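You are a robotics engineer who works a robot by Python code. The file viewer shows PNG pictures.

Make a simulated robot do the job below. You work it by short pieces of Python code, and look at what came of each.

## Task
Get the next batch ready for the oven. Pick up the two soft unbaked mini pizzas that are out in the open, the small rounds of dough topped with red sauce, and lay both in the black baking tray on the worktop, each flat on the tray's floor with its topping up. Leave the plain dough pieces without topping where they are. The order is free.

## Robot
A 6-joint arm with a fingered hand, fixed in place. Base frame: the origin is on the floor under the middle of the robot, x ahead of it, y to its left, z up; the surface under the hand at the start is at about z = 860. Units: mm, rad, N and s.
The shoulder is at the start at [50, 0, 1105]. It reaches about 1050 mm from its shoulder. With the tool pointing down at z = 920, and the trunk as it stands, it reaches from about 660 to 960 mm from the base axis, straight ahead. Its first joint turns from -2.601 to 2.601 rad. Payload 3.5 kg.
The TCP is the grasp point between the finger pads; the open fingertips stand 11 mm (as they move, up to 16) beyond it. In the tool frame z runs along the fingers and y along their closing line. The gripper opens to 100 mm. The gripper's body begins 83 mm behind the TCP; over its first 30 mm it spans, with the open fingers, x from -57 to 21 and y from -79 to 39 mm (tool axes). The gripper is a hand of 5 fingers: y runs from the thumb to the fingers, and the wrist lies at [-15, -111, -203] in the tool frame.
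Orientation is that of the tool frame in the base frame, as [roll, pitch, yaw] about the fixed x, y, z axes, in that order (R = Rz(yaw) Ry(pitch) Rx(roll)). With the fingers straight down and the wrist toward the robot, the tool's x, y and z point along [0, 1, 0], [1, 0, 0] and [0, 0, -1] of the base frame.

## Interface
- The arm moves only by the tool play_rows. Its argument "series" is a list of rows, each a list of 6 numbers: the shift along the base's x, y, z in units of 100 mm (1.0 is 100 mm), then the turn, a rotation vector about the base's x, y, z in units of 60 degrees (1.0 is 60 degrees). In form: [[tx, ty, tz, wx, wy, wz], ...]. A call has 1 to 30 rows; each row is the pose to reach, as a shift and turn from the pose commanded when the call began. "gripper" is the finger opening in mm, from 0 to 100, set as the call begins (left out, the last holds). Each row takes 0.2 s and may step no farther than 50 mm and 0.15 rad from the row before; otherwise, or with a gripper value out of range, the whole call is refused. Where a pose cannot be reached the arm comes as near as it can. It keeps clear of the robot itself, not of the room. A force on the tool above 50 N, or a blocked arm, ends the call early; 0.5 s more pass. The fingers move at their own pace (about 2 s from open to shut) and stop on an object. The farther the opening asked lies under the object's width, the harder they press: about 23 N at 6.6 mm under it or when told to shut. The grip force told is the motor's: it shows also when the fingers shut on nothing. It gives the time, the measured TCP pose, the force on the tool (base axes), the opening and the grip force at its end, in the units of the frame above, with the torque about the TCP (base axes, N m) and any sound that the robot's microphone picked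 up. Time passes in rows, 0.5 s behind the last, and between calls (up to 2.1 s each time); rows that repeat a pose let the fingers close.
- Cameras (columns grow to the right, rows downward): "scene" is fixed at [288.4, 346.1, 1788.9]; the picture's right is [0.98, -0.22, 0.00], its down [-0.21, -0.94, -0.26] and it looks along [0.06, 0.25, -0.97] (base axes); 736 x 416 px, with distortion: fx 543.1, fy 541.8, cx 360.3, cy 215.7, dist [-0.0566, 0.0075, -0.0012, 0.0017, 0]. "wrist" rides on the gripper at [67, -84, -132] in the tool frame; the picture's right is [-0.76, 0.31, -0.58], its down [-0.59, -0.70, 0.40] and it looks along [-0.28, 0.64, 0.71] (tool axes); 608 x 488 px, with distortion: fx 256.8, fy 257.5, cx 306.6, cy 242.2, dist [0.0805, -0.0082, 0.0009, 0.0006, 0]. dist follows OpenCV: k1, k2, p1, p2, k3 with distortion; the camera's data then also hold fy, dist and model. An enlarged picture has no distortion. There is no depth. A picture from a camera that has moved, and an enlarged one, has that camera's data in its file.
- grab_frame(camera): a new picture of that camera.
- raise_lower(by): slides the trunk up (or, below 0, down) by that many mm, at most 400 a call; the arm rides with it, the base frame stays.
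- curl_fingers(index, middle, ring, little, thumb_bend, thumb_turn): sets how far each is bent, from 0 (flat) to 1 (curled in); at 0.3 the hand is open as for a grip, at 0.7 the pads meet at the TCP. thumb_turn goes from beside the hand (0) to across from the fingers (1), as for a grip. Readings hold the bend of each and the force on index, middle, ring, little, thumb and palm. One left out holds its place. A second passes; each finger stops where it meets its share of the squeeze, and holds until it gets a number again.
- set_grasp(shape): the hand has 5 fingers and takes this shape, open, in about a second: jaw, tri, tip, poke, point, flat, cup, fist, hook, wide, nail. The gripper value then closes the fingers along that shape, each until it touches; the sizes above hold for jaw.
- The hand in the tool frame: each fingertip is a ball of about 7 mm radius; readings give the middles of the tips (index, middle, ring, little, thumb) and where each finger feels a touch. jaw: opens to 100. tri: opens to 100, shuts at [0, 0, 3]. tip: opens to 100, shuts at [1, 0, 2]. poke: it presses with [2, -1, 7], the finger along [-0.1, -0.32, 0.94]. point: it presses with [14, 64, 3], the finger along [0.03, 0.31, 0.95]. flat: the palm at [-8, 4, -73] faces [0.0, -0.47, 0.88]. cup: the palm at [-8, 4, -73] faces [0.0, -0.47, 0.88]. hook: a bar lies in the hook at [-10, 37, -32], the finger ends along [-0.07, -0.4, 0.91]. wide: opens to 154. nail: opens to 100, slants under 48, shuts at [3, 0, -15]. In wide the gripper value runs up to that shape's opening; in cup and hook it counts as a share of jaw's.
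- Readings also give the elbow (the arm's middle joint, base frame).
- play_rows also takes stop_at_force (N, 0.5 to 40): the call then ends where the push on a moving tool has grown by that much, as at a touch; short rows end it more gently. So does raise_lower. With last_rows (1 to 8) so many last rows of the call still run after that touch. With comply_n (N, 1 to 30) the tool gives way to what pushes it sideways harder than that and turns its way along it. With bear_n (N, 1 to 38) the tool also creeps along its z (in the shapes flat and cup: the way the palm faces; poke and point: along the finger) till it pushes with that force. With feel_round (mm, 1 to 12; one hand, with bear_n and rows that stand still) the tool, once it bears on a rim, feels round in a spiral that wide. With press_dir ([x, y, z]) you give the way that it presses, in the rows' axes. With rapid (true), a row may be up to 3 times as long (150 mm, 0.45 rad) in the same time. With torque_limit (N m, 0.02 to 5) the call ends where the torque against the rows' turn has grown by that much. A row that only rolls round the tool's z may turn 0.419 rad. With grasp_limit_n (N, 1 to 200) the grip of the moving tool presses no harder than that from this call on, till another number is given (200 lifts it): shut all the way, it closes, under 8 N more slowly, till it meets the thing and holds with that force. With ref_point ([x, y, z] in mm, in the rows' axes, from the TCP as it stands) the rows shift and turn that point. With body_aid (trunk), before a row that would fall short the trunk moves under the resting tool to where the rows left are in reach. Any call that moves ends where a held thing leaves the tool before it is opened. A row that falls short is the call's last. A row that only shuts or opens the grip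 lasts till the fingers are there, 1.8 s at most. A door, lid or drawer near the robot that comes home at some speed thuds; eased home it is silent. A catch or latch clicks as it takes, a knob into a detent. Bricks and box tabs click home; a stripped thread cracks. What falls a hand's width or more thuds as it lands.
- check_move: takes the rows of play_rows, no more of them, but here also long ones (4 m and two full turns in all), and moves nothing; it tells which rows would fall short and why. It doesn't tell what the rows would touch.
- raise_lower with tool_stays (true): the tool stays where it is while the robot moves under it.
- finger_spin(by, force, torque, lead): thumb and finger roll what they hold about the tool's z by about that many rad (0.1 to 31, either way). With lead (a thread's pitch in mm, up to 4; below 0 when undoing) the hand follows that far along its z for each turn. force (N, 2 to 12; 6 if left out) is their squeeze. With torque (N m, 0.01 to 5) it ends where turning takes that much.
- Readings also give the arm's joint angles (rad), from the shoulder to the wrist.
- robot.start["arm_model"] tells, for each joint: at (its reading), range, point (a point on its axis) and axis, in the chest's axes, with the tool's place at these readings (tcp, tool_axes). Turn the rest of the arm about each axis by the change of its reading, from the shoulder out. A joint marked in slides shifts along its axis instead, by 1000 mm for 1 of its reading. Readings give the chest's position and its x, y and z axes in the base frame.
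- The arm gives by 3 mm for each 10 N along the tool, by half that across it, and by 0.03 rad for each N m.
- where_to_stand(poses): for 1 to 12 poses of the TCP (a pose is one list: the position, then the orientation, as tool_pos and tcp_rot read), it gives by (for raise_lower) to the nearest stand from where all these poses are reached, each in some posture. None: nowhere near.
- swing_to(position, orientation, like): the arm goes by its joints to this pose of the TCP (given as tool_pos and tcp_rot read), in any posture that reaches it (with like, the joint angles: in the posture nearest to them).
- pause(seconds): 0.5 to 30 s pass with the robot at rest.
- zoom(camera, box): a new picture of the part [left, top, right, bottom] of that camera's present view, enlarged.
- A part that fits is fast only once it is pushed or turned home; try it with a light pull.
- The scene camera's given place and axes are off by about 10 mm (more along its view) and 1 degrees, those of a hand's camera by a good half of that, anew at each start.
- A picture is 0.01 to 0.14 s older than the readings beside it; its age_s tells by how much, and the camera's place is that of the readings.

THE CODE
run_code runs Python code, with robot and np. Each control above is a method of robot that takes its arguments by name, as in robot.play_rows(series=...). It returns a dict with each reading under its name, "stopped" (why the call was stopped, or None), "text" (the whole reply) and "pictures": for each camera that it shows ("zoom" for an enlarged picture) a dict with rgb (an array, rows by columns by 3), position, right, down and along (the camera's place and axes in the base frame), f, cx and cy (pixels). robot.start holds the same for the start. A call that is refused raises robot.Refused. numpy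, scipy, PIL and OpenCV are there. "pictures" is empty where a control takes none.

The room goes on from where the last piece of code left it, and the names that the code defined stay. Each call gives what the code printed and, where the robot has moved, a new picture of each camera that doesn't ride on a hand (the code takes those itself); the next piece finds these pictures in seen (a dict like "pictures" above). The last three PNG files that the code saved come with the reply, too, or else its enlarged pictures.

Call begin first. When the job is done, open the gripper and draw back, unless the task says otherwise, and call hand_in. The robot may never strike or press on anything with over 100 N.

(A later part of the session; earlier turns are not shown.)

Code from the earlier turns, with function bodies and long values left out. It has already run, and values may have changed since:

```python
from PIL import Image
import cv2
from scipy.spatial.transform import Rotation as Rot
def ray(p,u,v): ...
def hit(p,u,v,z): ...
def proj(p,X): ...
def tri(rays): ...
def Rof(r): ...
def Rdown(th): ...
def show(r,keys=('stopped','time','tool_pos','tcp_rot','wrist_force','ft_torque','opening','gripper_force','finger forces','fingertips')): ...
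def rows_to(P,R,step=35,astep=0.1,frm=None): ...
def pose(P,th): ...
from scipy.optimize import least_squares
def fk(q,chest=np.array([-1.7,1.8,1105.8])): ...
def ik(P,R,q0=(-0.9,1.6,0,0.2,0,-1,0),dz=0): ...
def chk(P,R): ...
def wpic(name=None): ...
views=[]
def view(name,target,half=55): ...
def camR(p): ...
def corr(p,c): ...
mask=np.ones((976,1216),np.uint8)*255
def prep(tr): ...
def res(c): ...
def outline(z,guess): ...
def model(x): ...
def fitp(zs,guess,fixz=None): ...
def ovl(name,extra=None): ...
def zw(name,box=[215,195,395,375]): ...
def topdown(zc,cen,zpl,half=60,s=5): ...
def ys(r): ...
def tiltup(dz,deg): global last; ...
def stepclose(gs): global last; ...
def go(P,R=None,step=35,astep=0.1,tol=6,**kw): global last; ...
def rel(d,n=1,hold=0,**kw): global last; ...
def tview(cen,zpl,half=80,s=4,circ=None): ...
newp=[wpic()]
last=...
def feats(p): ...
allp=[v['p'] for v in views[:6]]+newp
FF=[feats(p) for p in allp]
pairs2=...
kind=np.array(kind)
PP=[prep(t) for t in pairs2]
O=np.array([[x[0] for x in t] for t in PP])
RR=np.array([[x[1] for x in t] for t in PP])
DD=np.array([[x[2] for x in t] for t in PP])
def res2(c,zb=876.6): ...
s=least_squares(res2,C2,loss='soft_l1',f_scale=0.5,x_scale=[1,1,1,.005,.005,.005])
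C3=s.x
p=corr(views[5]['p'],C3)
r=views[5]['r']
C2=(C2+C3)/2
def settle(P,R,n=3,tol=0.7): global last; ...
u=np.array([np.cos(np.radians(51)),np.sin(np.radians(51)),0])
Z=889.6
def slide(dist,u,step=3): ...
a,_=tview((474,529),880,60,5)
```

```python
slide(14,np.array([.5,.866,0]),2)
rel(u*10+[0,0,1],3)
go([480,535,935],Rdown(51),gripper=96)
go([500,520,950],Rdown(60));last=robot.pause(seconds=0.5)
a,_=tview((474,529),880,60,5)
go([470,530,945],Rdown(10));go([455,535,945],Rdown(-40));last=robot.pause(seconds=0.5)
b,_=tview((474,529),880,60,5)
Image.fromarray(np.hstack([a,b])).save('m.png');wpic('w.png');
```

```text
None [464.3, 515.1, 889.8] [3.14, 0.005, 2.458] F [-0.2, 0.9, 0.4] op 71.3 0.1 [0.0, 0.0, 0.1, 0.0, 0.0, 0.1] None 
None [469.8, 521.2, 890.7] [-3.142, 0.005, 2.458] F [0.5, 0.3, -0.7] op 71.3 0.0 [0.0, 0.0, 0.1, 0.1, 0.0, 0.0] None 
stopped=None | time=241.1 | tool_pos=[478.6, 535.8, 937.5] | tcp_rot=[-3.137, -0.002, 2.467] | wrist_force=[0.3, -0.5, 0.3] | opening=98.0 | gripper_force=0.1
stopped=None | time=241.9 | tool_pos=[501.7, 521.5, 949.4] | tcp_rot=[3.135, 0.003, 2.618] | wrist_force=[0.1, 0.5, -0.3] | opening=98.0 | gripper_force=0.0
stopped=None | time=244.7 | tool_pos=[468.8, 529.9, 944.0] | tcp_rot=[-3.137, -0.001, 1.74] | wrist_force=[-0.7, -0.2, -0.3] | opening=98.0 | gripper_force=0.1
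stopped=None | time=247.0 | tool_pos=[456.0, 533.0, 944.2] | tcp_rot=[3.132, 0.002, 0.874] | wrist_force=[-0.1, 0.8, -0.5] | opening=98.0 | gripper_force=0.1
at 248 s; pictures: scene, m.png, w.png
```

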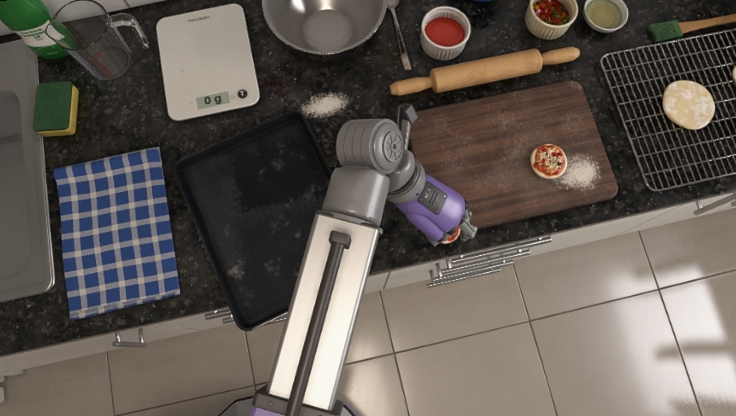

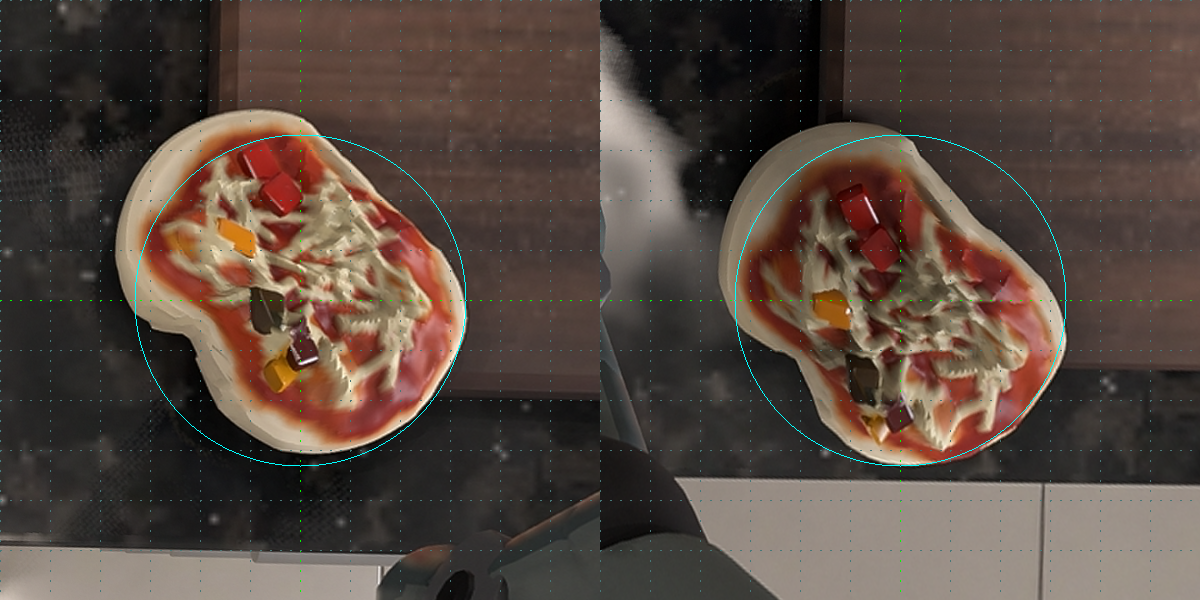

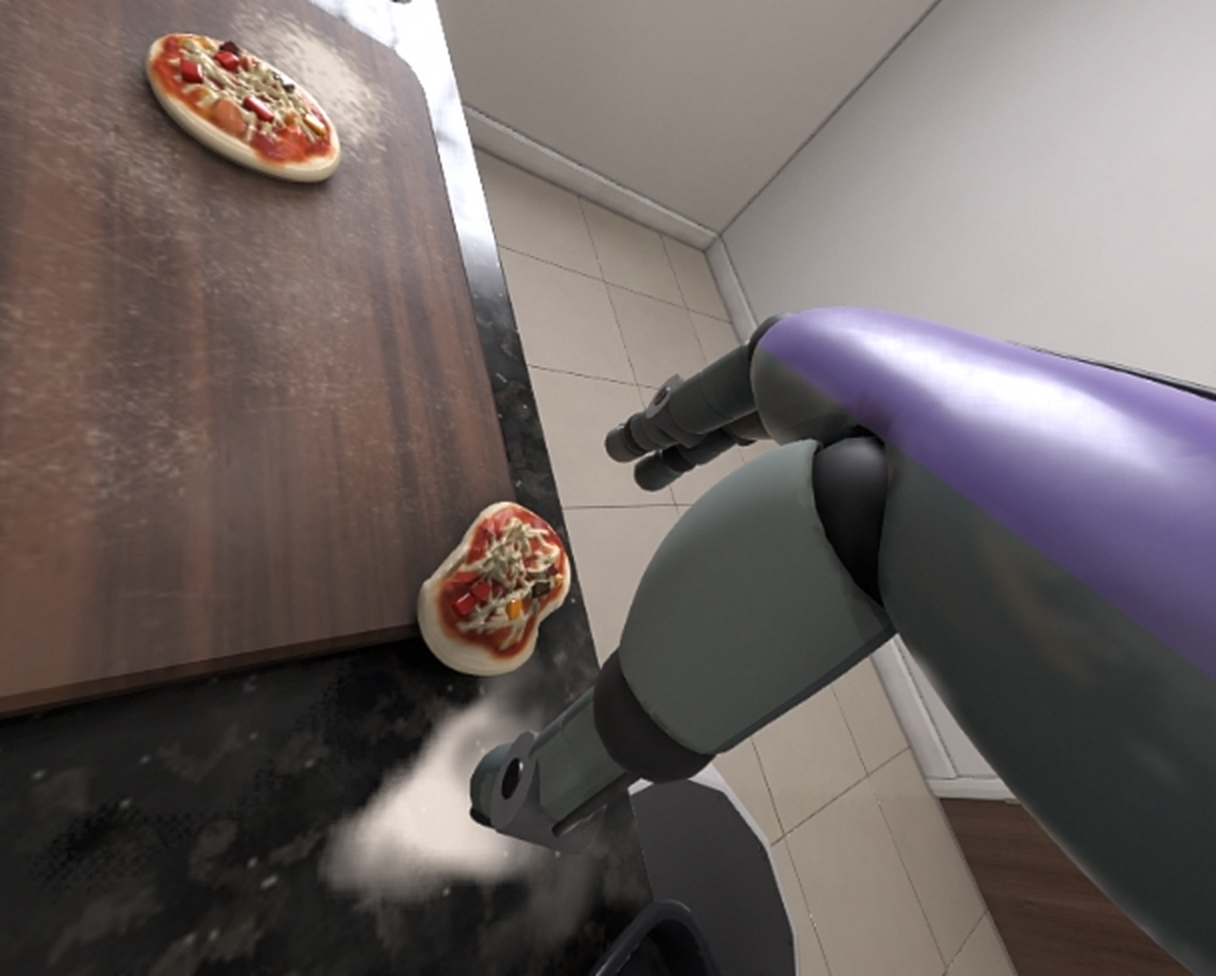

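```python
g1=np.array([470.5,528.5]);R1=Rdown(-54)
go([*g1,925],R1,gripper=90,grasp_limit_n=1)
go([*g1,897],R1,step=8)
settle(np.r_[g1,895],R1)
zw('g0.png')
go([*g1,881],R1,step=2,stop_at_force=3)
settle(np.r_[g1,881],R1)
zw('g.png');
```

```text
stopped=None | time=248.6 | tool_pos=[471.7, 529.4, 923.8] | tcp_rot=[-3.136, -0.008, 0.627] | wrist_force=[0.3, -0.3, 0.1] | opening=93.3 | gripper_force=0.9
stopped=None | time=249.9 | tool_pos=[470.8, 529.2, 899.4] | tcp_rot=[3.141, 0.0, 0.627] | wrist_force=[-0.7, 0.2, -0.1] | opening=89.0 | gripper_force=0.1
settled [469.5, 530.6, 894.6] [-3.137, 0.007, 0.636] [0.0, 0.0, 0.0, 0.0, 0.0, 0.0] 89.0
stopped=None | time=253.8 | tool_pos=[471.7, 527.8, 881.6] | tcp_rot=[3.138, 0.001, 0.627] | wrist_force=[0.2, -0.1, 0.3] | opening=89.0 | gripper_force=0.1
settled [469.7, 527.9, 881.3] [-3.139, -0.006, 0.626] [0.0, 0.0, 0.0, 0.1, 0.0, 0.1] 89.0
at 254 s; pictures: scene, g0.png, g.png
```

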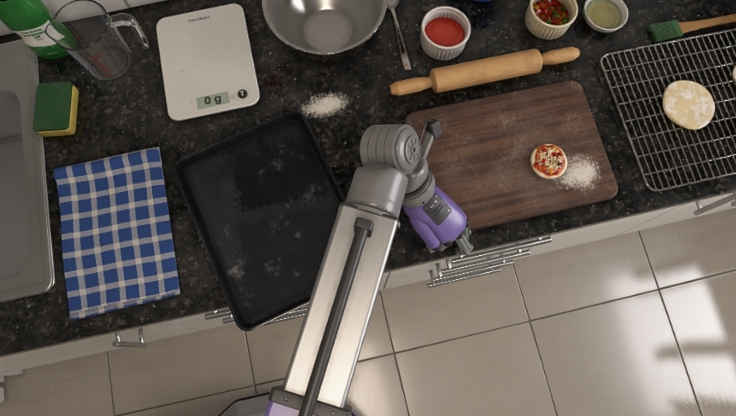

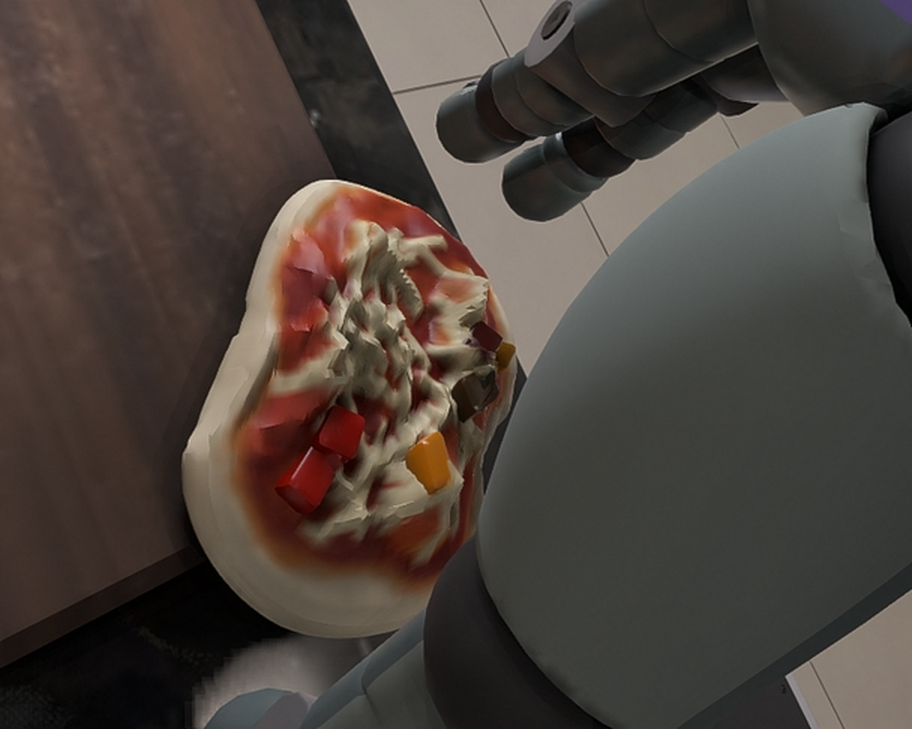

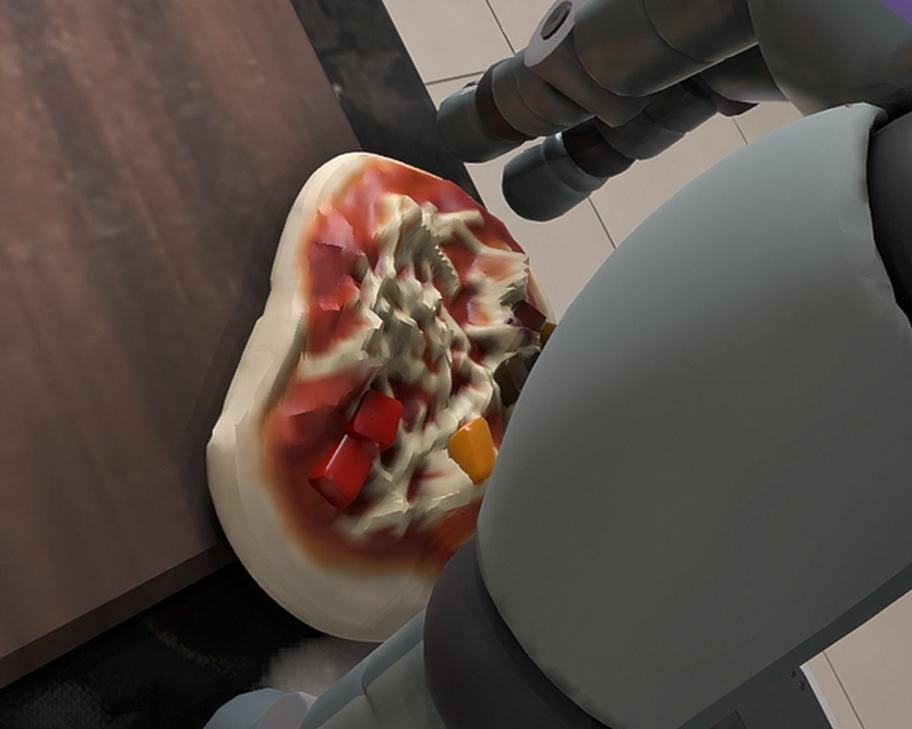

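```python
rel([1.2,1.0,-0.5],1,1)
stepclose([82,77,73,69,65])
zw('g0.png')
stepclose([61])
last=robot.pause(seconds=0.5);print(ys(last))
zw('g.png');
```

```text
None [471.3, 529.3, 880.0] [-3.139, -0.004, 0.626] F [0.0, 0.6, -0.9] op 89.0 0.1 [0.0, 0.0, 0.1, 0.1, 0.0, 0.1] None 
82 t=255.8 op=83.2 F=0.1 y=[47.3, 48.6, -16.2, -14.8, -48.8] z=[2.8, 3.5, -41.0, -49.0, 2.5] b=[0.38, 0.37, 0.93, 0.96, 0.37, 0.98] [0.1, 0.0, 0.0, 0.0, 0.1, 0.0] None None
77 t=256.6 op=73.5 F=0.0 y=[46.1, 46.1, -17.4, -14.8, -47.3] z=[3.2, 4.5, -40.9, -49.0, 2.9] b=[0.41, 0.39, 0.94, 0.96, 0.39, 0.99] [0.0, 0.1, 0.0, 0.0, 0.0, 0.0] None None
73 t=257.1 op=74.3 F=0.1 y=[44.1, 44.3, -17.4, -14.8, -44.9] z=[3.7, 3.8, -40.9, -49.0, 3.5] b=[0.4, 0.4, 0.94, 0.96, 0.4, 0.99] [0.0, 0.1, 0.0, 0.0, 0.1, 0.1] None None
69 t=257.9 op=68.3 F=0.0 y=[42.4, 41.7, -17.4, -14.8, -43.0] z=[2.7, 3.3, -40.9, -49.0, 3.1] b=[0.43, 0.42, 0.94, 0.96, 0.42, 0.99] [0.0, 0.0, 0.0, 0.0, 0.0, 0.0] None None
65 t=258.3 op=68.3 F=0.9 y=[38.2, 40.5, -17.4, -15.7, -42.0] z=[4.0, 3.8, -40.9, -49.0, 2.0] b=[0.44, 0.43, 0.94, 0.96, 0.42, 0.99] [0.0, 0.1, 0.0, 0.0, 0.0, 0.0] None None
61 t=258.7 op=67.7 F=1.1 y=[38.2, 40.5, -16.7, -16.2, -42.0] z=[4.0, 3.8, -43.1, -51.3, 2.0] b=[0.45, 0.43, 0.95, 0.97, 0.42, 0.99] [0.0, 0.1, 0.0, 0.1, 0.0, 0.1] None None
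t=259.2 op=67.7 F=1.0 y=[36.7, 40.5, -16.7, -16.2, -42.0] z=[3.6, 3.8, -43.1, -51.3, 2.0] b=[0.45, 0.43, 0.95, 0.97, 0.43, 0.99]
at 259 s; pictures: scene, g0.png, g.png
```

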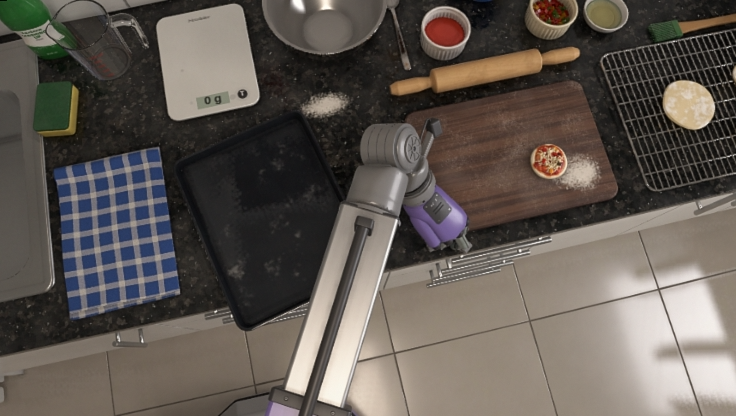

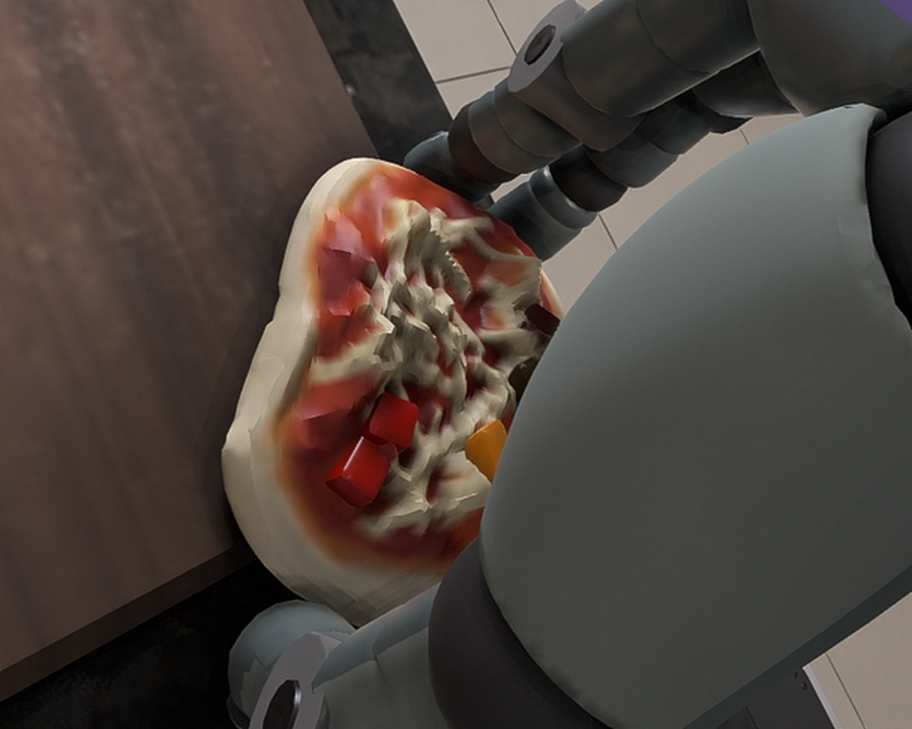

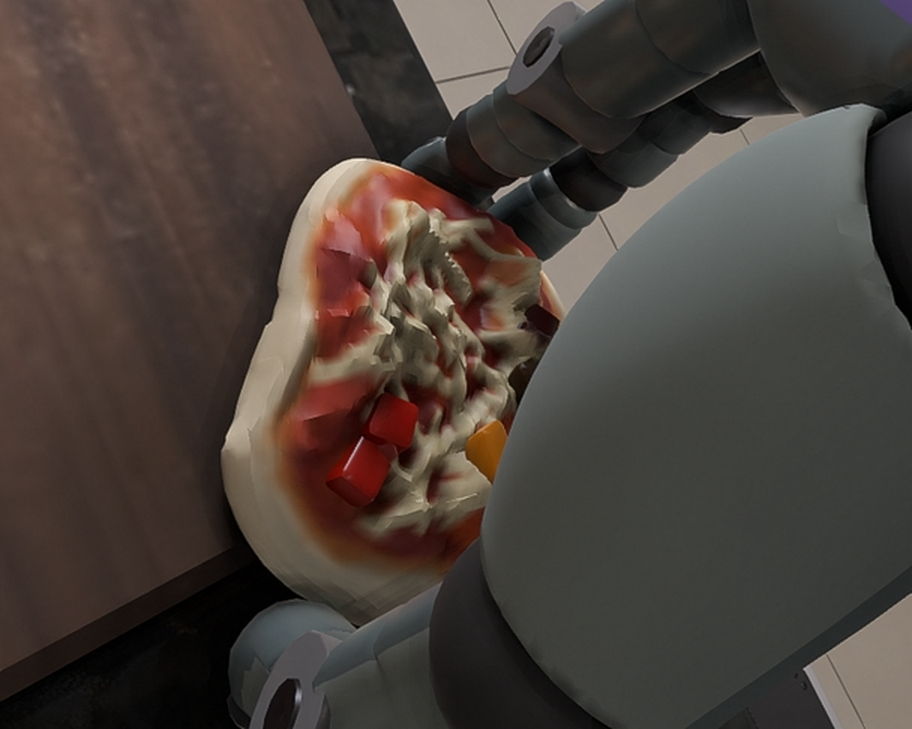

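```python
r=rel([0,0,8],4,1);print(ys(last))
zw('g.png');
```

```text
None [471.4, 528.6, 887.4] [-3.139, -0.006, 0.626] F [-0.1, 0.1, -0.8] op 67.7 0.8 [0.1, 0.0, 0.1, 0.0, 0.1, 0.0] None 
t=260.3 op=67.7 F=0.8 y=[36.7, 40.5, -16.7, -16.2, -42.0] z=[3.6, 3.8, -43.1, -51.3, 2.0] b=[0.45, 0.43, 0.95, 0.97, 0.43, 0.99]
at 260 s; pictures: scene, g.png
```

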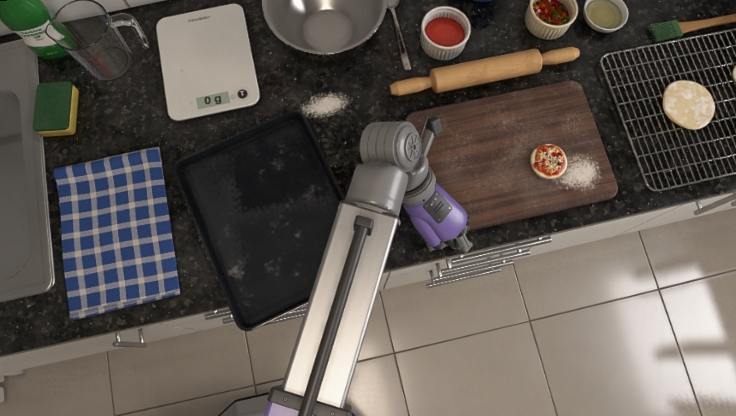

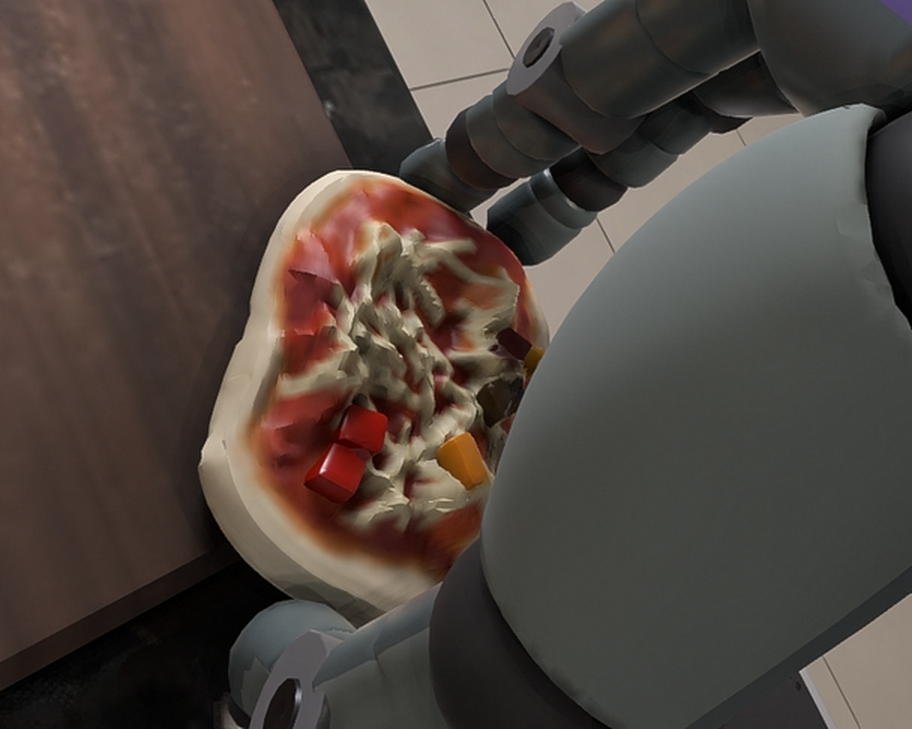

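```python
r=rel([0,0,-8],4,1)
last=robot.play_rows(series=[[0]*6],gripper=64,grasp_limit_n=2.5);print(ys(last))
zw('g0.png')
stepclose([60,56])
last=robot.pause(seconds=0.5);print(ys(last),last['finger forces'],last.get('touch'))
zw('g.png');
```

```text
None [471.1, 528.5, 881.1] [-3.139, -0.006, 0.626] F [0.7, -0.5, -0.5] op 67.7 1.2 [0.0, 0.0, 0.0, 0.1, 0.1, 0.0] None 
t=262.2 op=63.1 F=2.1 y=[35.3, 38.7, -17.7, -17.4, -38.8] z=[4.6, 4.3, -45.9, -54.2, 2.3] b=[0.47, 0.45, 0.97, 0.99, 0.45, 0.99]
60 t=262.9 op=58.7 F=1.2 y=[34.4, 34.9, -17.7, -17.4, -37.2] z=[3.7, 4.4, -46.4, -54.2, 4.0] b=[0.48, 0.46, 0.97, 0.99, 0.47, 0.99] [1.0, 0.1, 0.1, 0.0, 0.1, 0.0] [[11.5, 31.4, 5.2], None, None, None, None] None
56 t=263.7 op=56.1 F=1.8 y=[34.4, 34.8, -17.7, -17.7, -36.2] z=[3.7, 4.8, -46.4, -54.0, 3.2] b=[0.48, 0.48, 0.97, 0.99, 0.48, 1.0] [1.7, 0.0, 0.1, 0.1, 0.0, 0.0] [[12.2, 29.5, 5.2], None, None, None, None] None
t=264.2 op=55.4 F=0.3 y=[34.4, 34.8, -18.2, -17.5, -36.2] z=[3.7, 4.8, -45.8, -53.2, 3.2] b=[0.48, 0.48, 0.96, 0.98, 0.48, 1.0] [1.6, 0.0, 0.0, 0.1, 0.0, 0.0] [[12.8, 28.9, 5.7], None, None, None, None]
at 264 s; pictures: scene, g0.png, g.png
```

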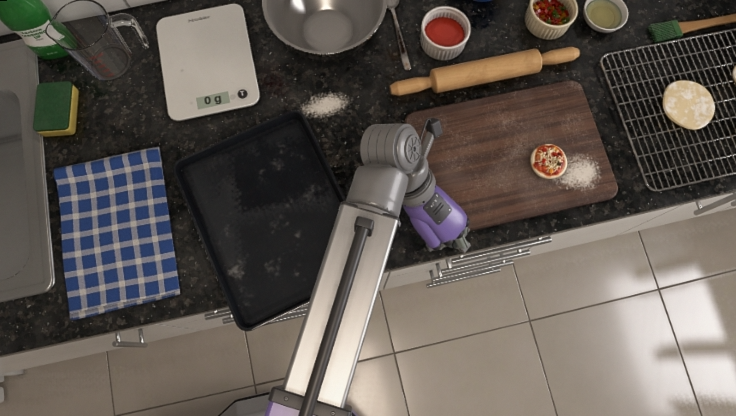

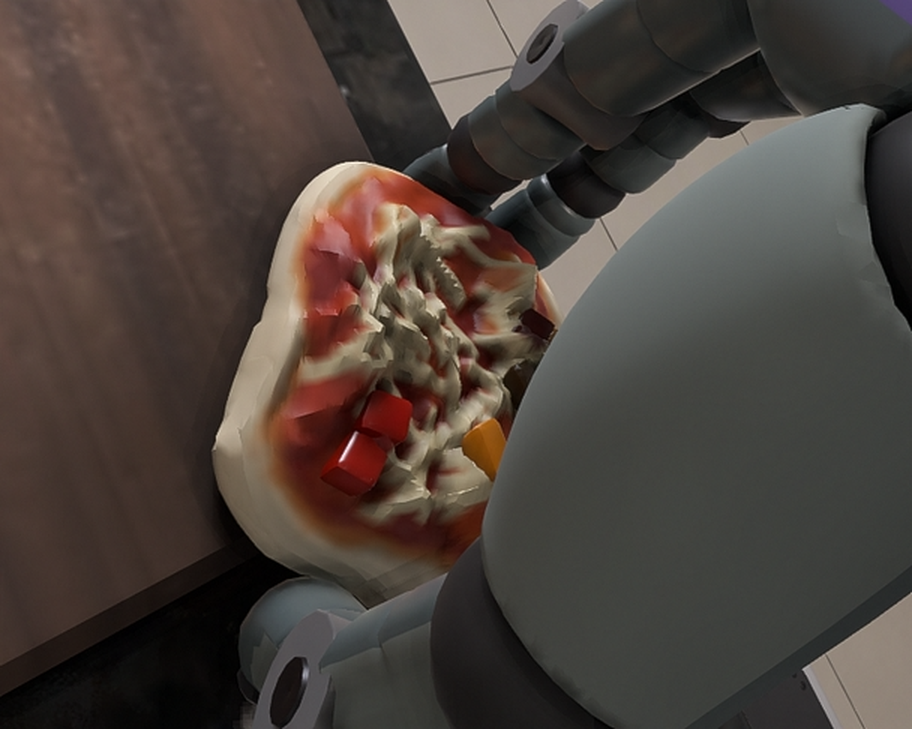

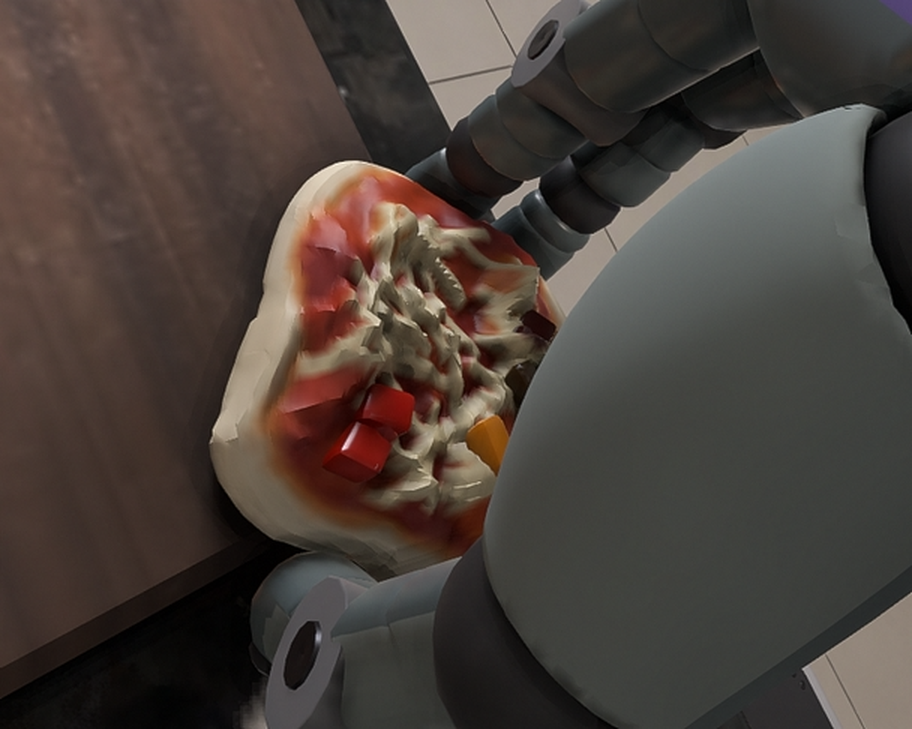

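```python
r=rel([0,0,14],6,0);print(ys(last))
zw('g.png');
z=robot.zoom(camera='scene',box=[395,195,515,265])['pictures']['zoom'];Image.fromarray(z['rgb']).save('z0.png')
```

```text
None [471.2, 530.6, 895.0] [-3.139, -0.006, 0.626] F [0.5, -0.1, -0.3] op 51.8 1.1 [0.0, 0.1, 0.0, 0.1, 0.0, 0.0] None 
t=265.8 op=51.8 F=1.1 y=[30.0, 33.8, -17.3, -15.4, -34.0] z=[4.1, 4.4, -42.8, -50.8, 3.3] b=[0.51, 0.48, 0.95, 0.97, 0.49, 1.0]
at 266 s; pictures: scene, g.png, z0.png
```

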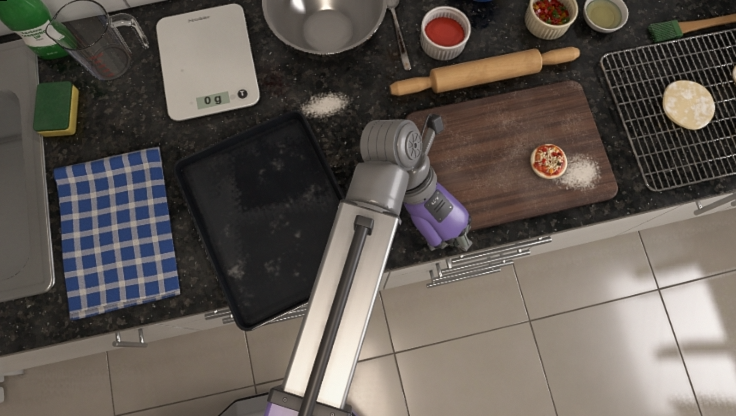

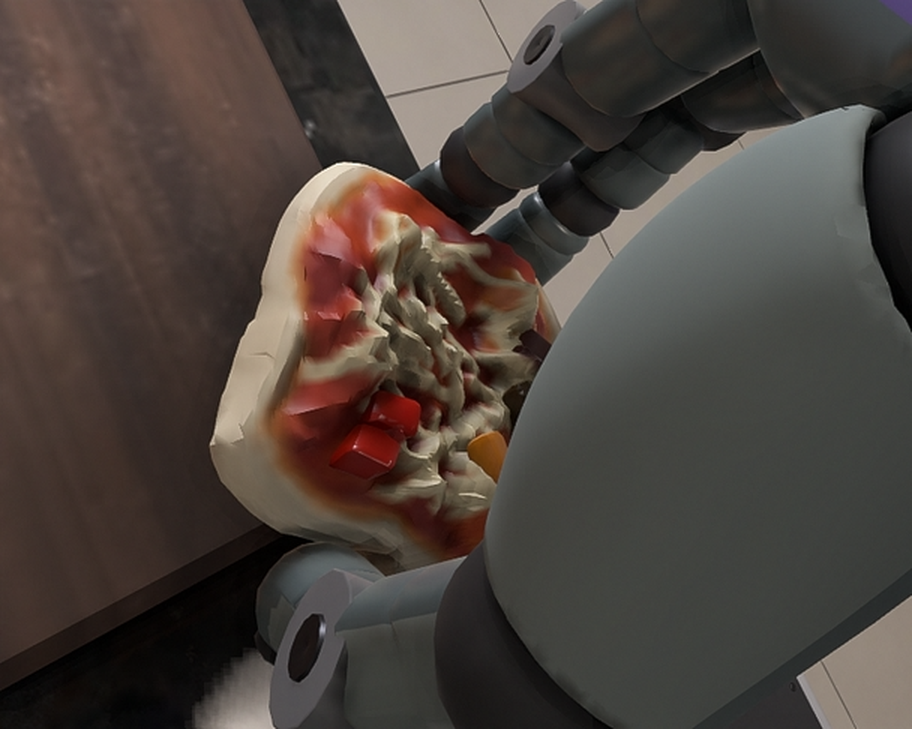

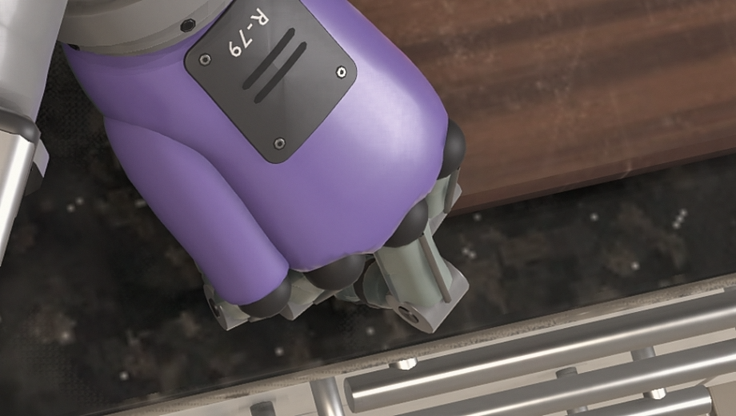

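```python
r=rel([0,4,12],4,0,gripper=48,grasp_limit_n=1.2);print(ys(last))
zw('g.png');
R_t=Rdown(-20)
for P,R in (([400,590,925],Rdown(-45)),([215,600,925],Rdown(-20)),([215,600,870],Rdown(-20)),([180,680,870],Rdown(-10))):
    print(P,ik(np.array(P),R,q0=(-1.1,1.6,0,0.2,-0.6,-1.6,1.6))[0]);chk(P,R)
```

```text
None [470.0, 533.5, 905.2] [-3.139, -0.004, 0.626] F [0.8, -1.0, -0.3] op 46.8 0.8 [0.0, 0.0, 0.0, 0.0, 0.0, 0.0] None 
t=267.0 op=46.8 F=0.8 y=[28.4, 32.5, -17.2, -15.3, -32.5] z=[4.1, 3.4, -43.9, -50.8, 2.5] b=[0.53, 0.5, 0.95, 0.97, 0.5, 1.0]
[400, 590, 925] [-1.19  1.6   0.    0.23 -0.61 -1.84  1.88]
every row is in reach
[215, 600, 925] [-1.48  1.6  -0.    0.15 -0.63 -1.75  1.76]
every row is in reach
[215, 600, 870] [-1.48  1.52  0.    0.15 -0.63 -1.68  1.81]
every row is in reach
[180, 680, 870] [-1.54  1.52 -0.    0.21 -0.64 -1.62  1.72]
every row is in reach
at 267 s; pictures: scene, g.png
```

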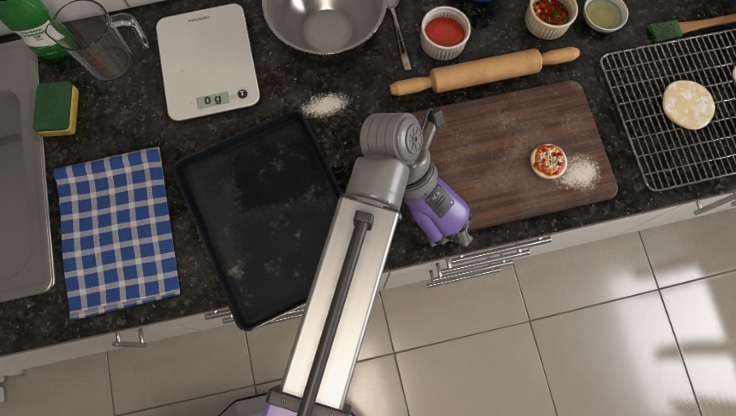

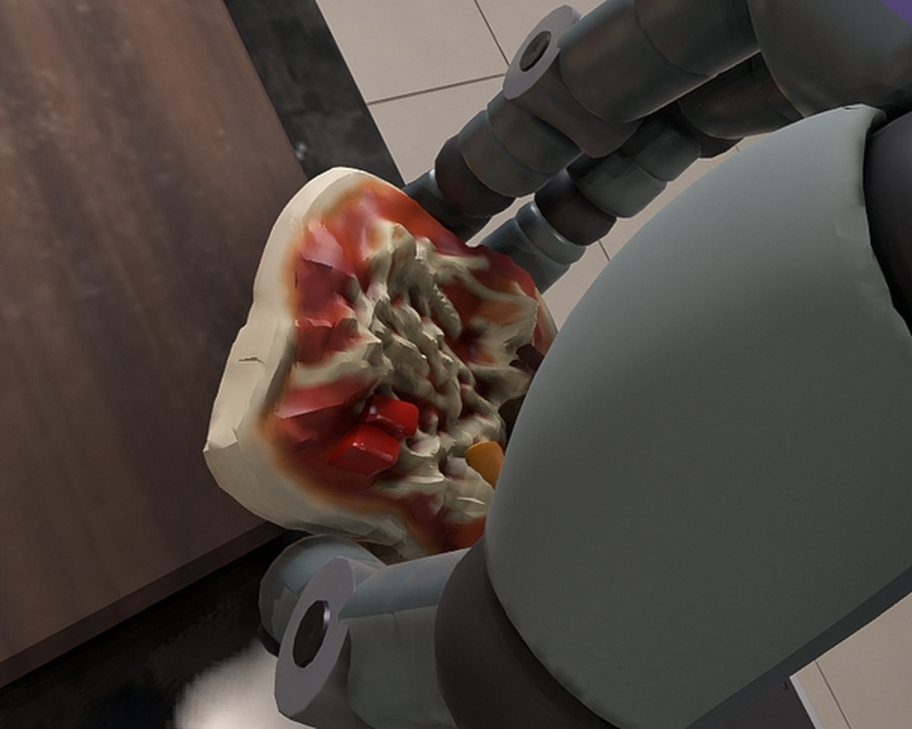

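```python
from scipy.interpolate import PchipInterpolator
def carry(pts,R,n):
    global last
    p0=np.array(last['tool_pos']);pts=np.array([p0]+pts,float)
    s=np.r_[0,np.cumsum(np.linalg.norm(np.diff(pts,axis=0),axis=1))];s/=s[-1]
    f=PchipInterpolator(s,pts);w=(R*Rof(last).inv()).as_rotvec()
    t=np.arange(1,n+1)/n;t=0.5-0.5*np.cos(np.pi*t)
    rows=[[float(x) for x in np.r_[(f(a)-p0)/100,w*a/(np.pi/3)]] for a in t]
    tx=robot.check_move(series=rows)['text']
    if not tx.startswith('every'): raise RuntimeError(tx)
    last=robot.play_rows(series=rows);show(last)
carry([[440,570,922],[280,650,922],[185,675,895]],Rdown(-10),17)
print(ys(last))
zw('g.png');wpic('w.png');
```

```text
stopped=None | time=271.4 | tool_pos=[187.6, 676.3, 896.9] | tcp_rot=[3.142, -0.002, 1.399] | wrist_force=[1.2, 0.0, -1.2] | ft_torque=[0.01, -0.01, 0.01] | opening=39.6 | gripper_force=0.2 | finger forces=[0.0, 0.0, 0.0, 0.0, 0.0, 0.0] | fingertips=[[8.6, 23.0, 4.2], [-8.2, 28.1, 3.7], [-22.4, -17.4, -42.4], [-33.0, -15.6, -50.1], [0.4, -29.7, 2.2]]
t=271.4 op=39.6 F=0.2 y=[23.0, 28.1, -17.4, -15.6, -29.7] z=[4.2, 3.7, -42.4, -50.1, 2.2] b=[0.56, 0.54, 0.94, 0.96, 0.52, 1.0]
at 271 s; pictures: scene, g.png, w.png
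```

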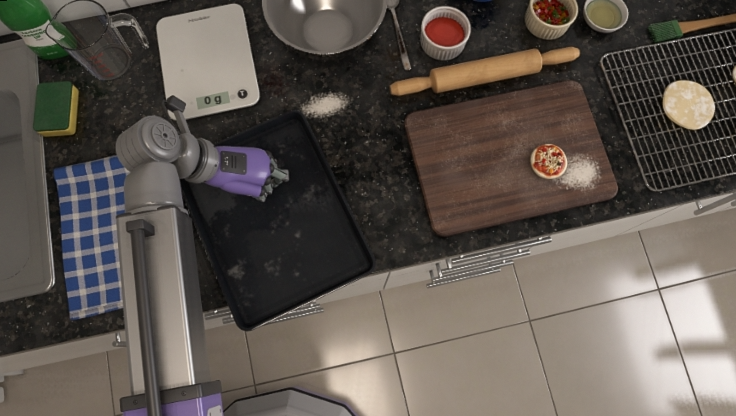

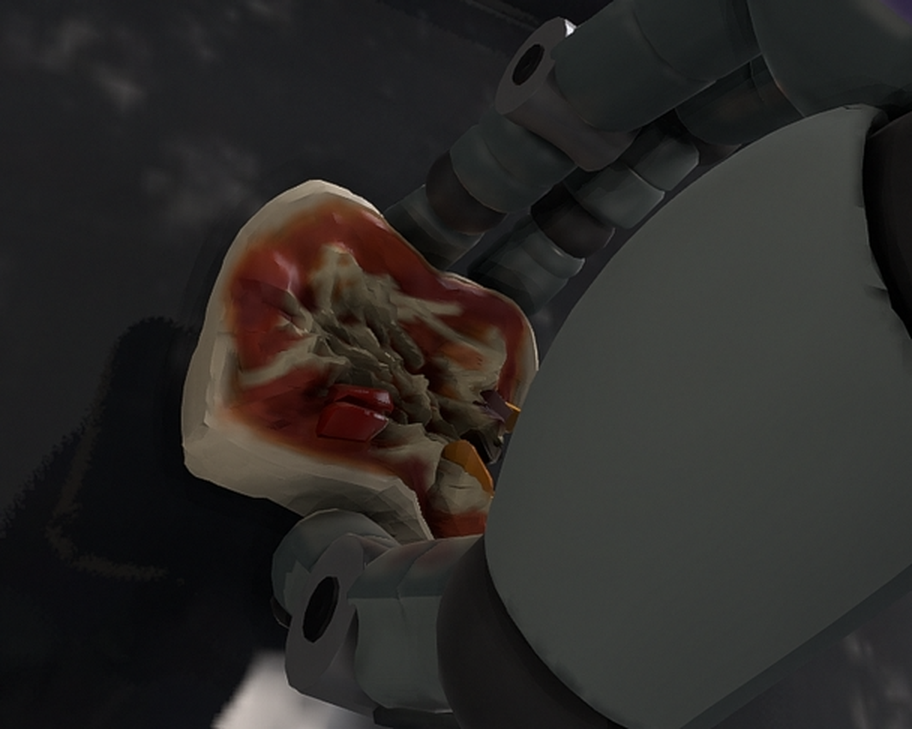

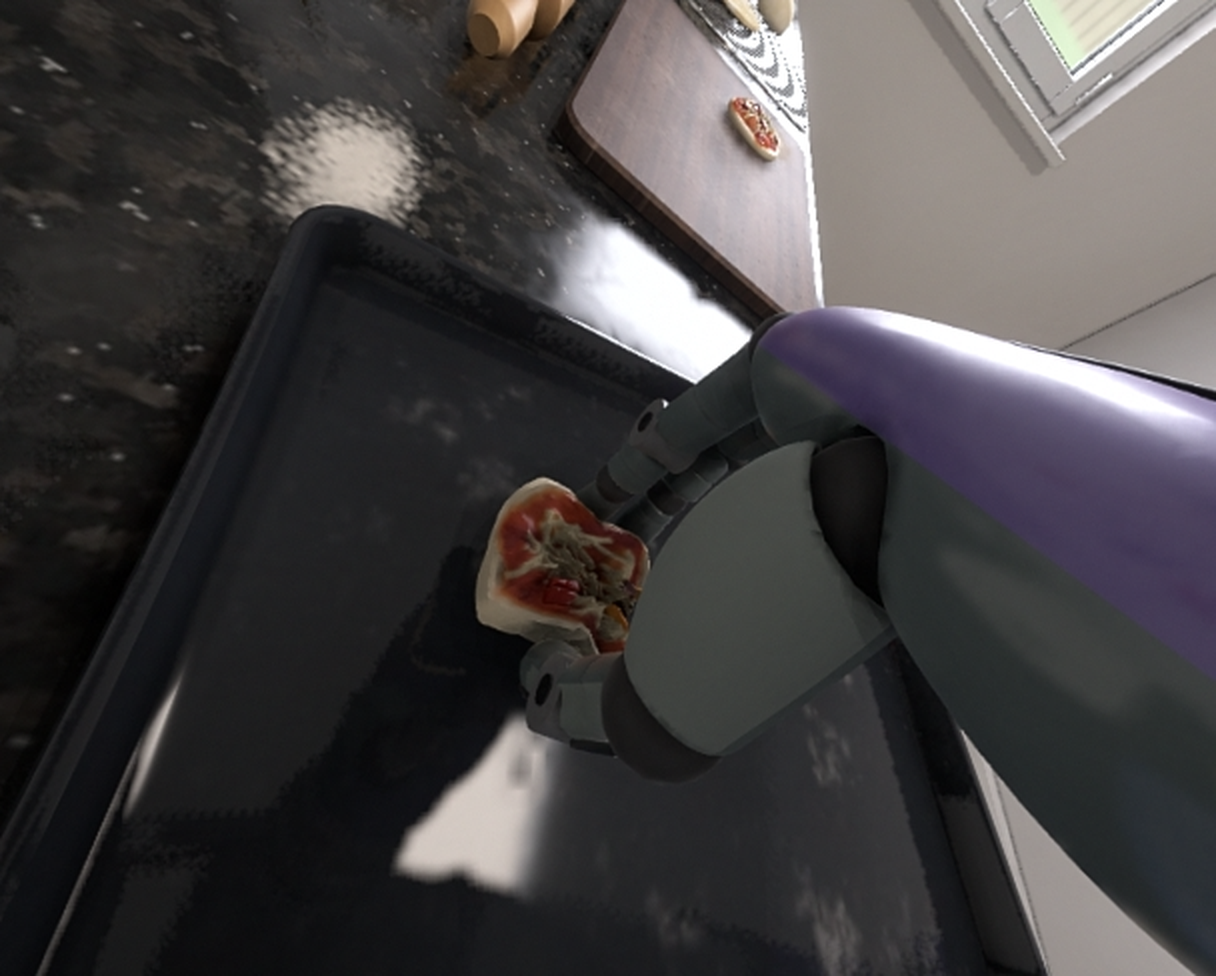

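```python
rel([0,0,-21],4,0,stop_at_force=3)
rel([0,0,0],1,0,gripper=60,grasp_limit_n=3)
rel([0,0,0],1,0,gripper=88)
zw('g.png')
rel([0,0,45],4,0)
last=robot.pause(seconds=2)
a,_=tview((187,676),866,60,5)
Image.fromarray(a).save('m.png');zw('g0.png',[190,230,340,380]);
```

```text
None [186.6, 675.2, 876.4] [3.142, -0.002, 1.399] F [0.3, -1.5, 0.9] op 39.6 0.3 [0.0, 0.0, 0.0, 0.0, 0.0, 0.0] None 
None [186.5, 675.2, 876.2] [3.142, -0.002, 1.399] F [-0.4, -0.4, 0.4] op 61.3 0.1 [0.0, 0.1, 0.0, 0.1, 0.2, 0.0] None 
None [186.6, 675.2, 876.3] [3.142, -0.002, 1.399] F [-0.4, -0.8, 1.3] op 88.5 0.1 [0.0, 0.0, 0.1, 0.0, 0.0, 0.0] None 
None [186.3, 675.1, 921.2] [3.142, -0.002, 1.399] F [-0.6, 1.1, 0.3] op 88.6 0.1 [0.0, 0.0, 0.0, 0.0, 0.1, 0.0] None
at 278 s; pictures: scene, g.png, m.png, g0.png
```

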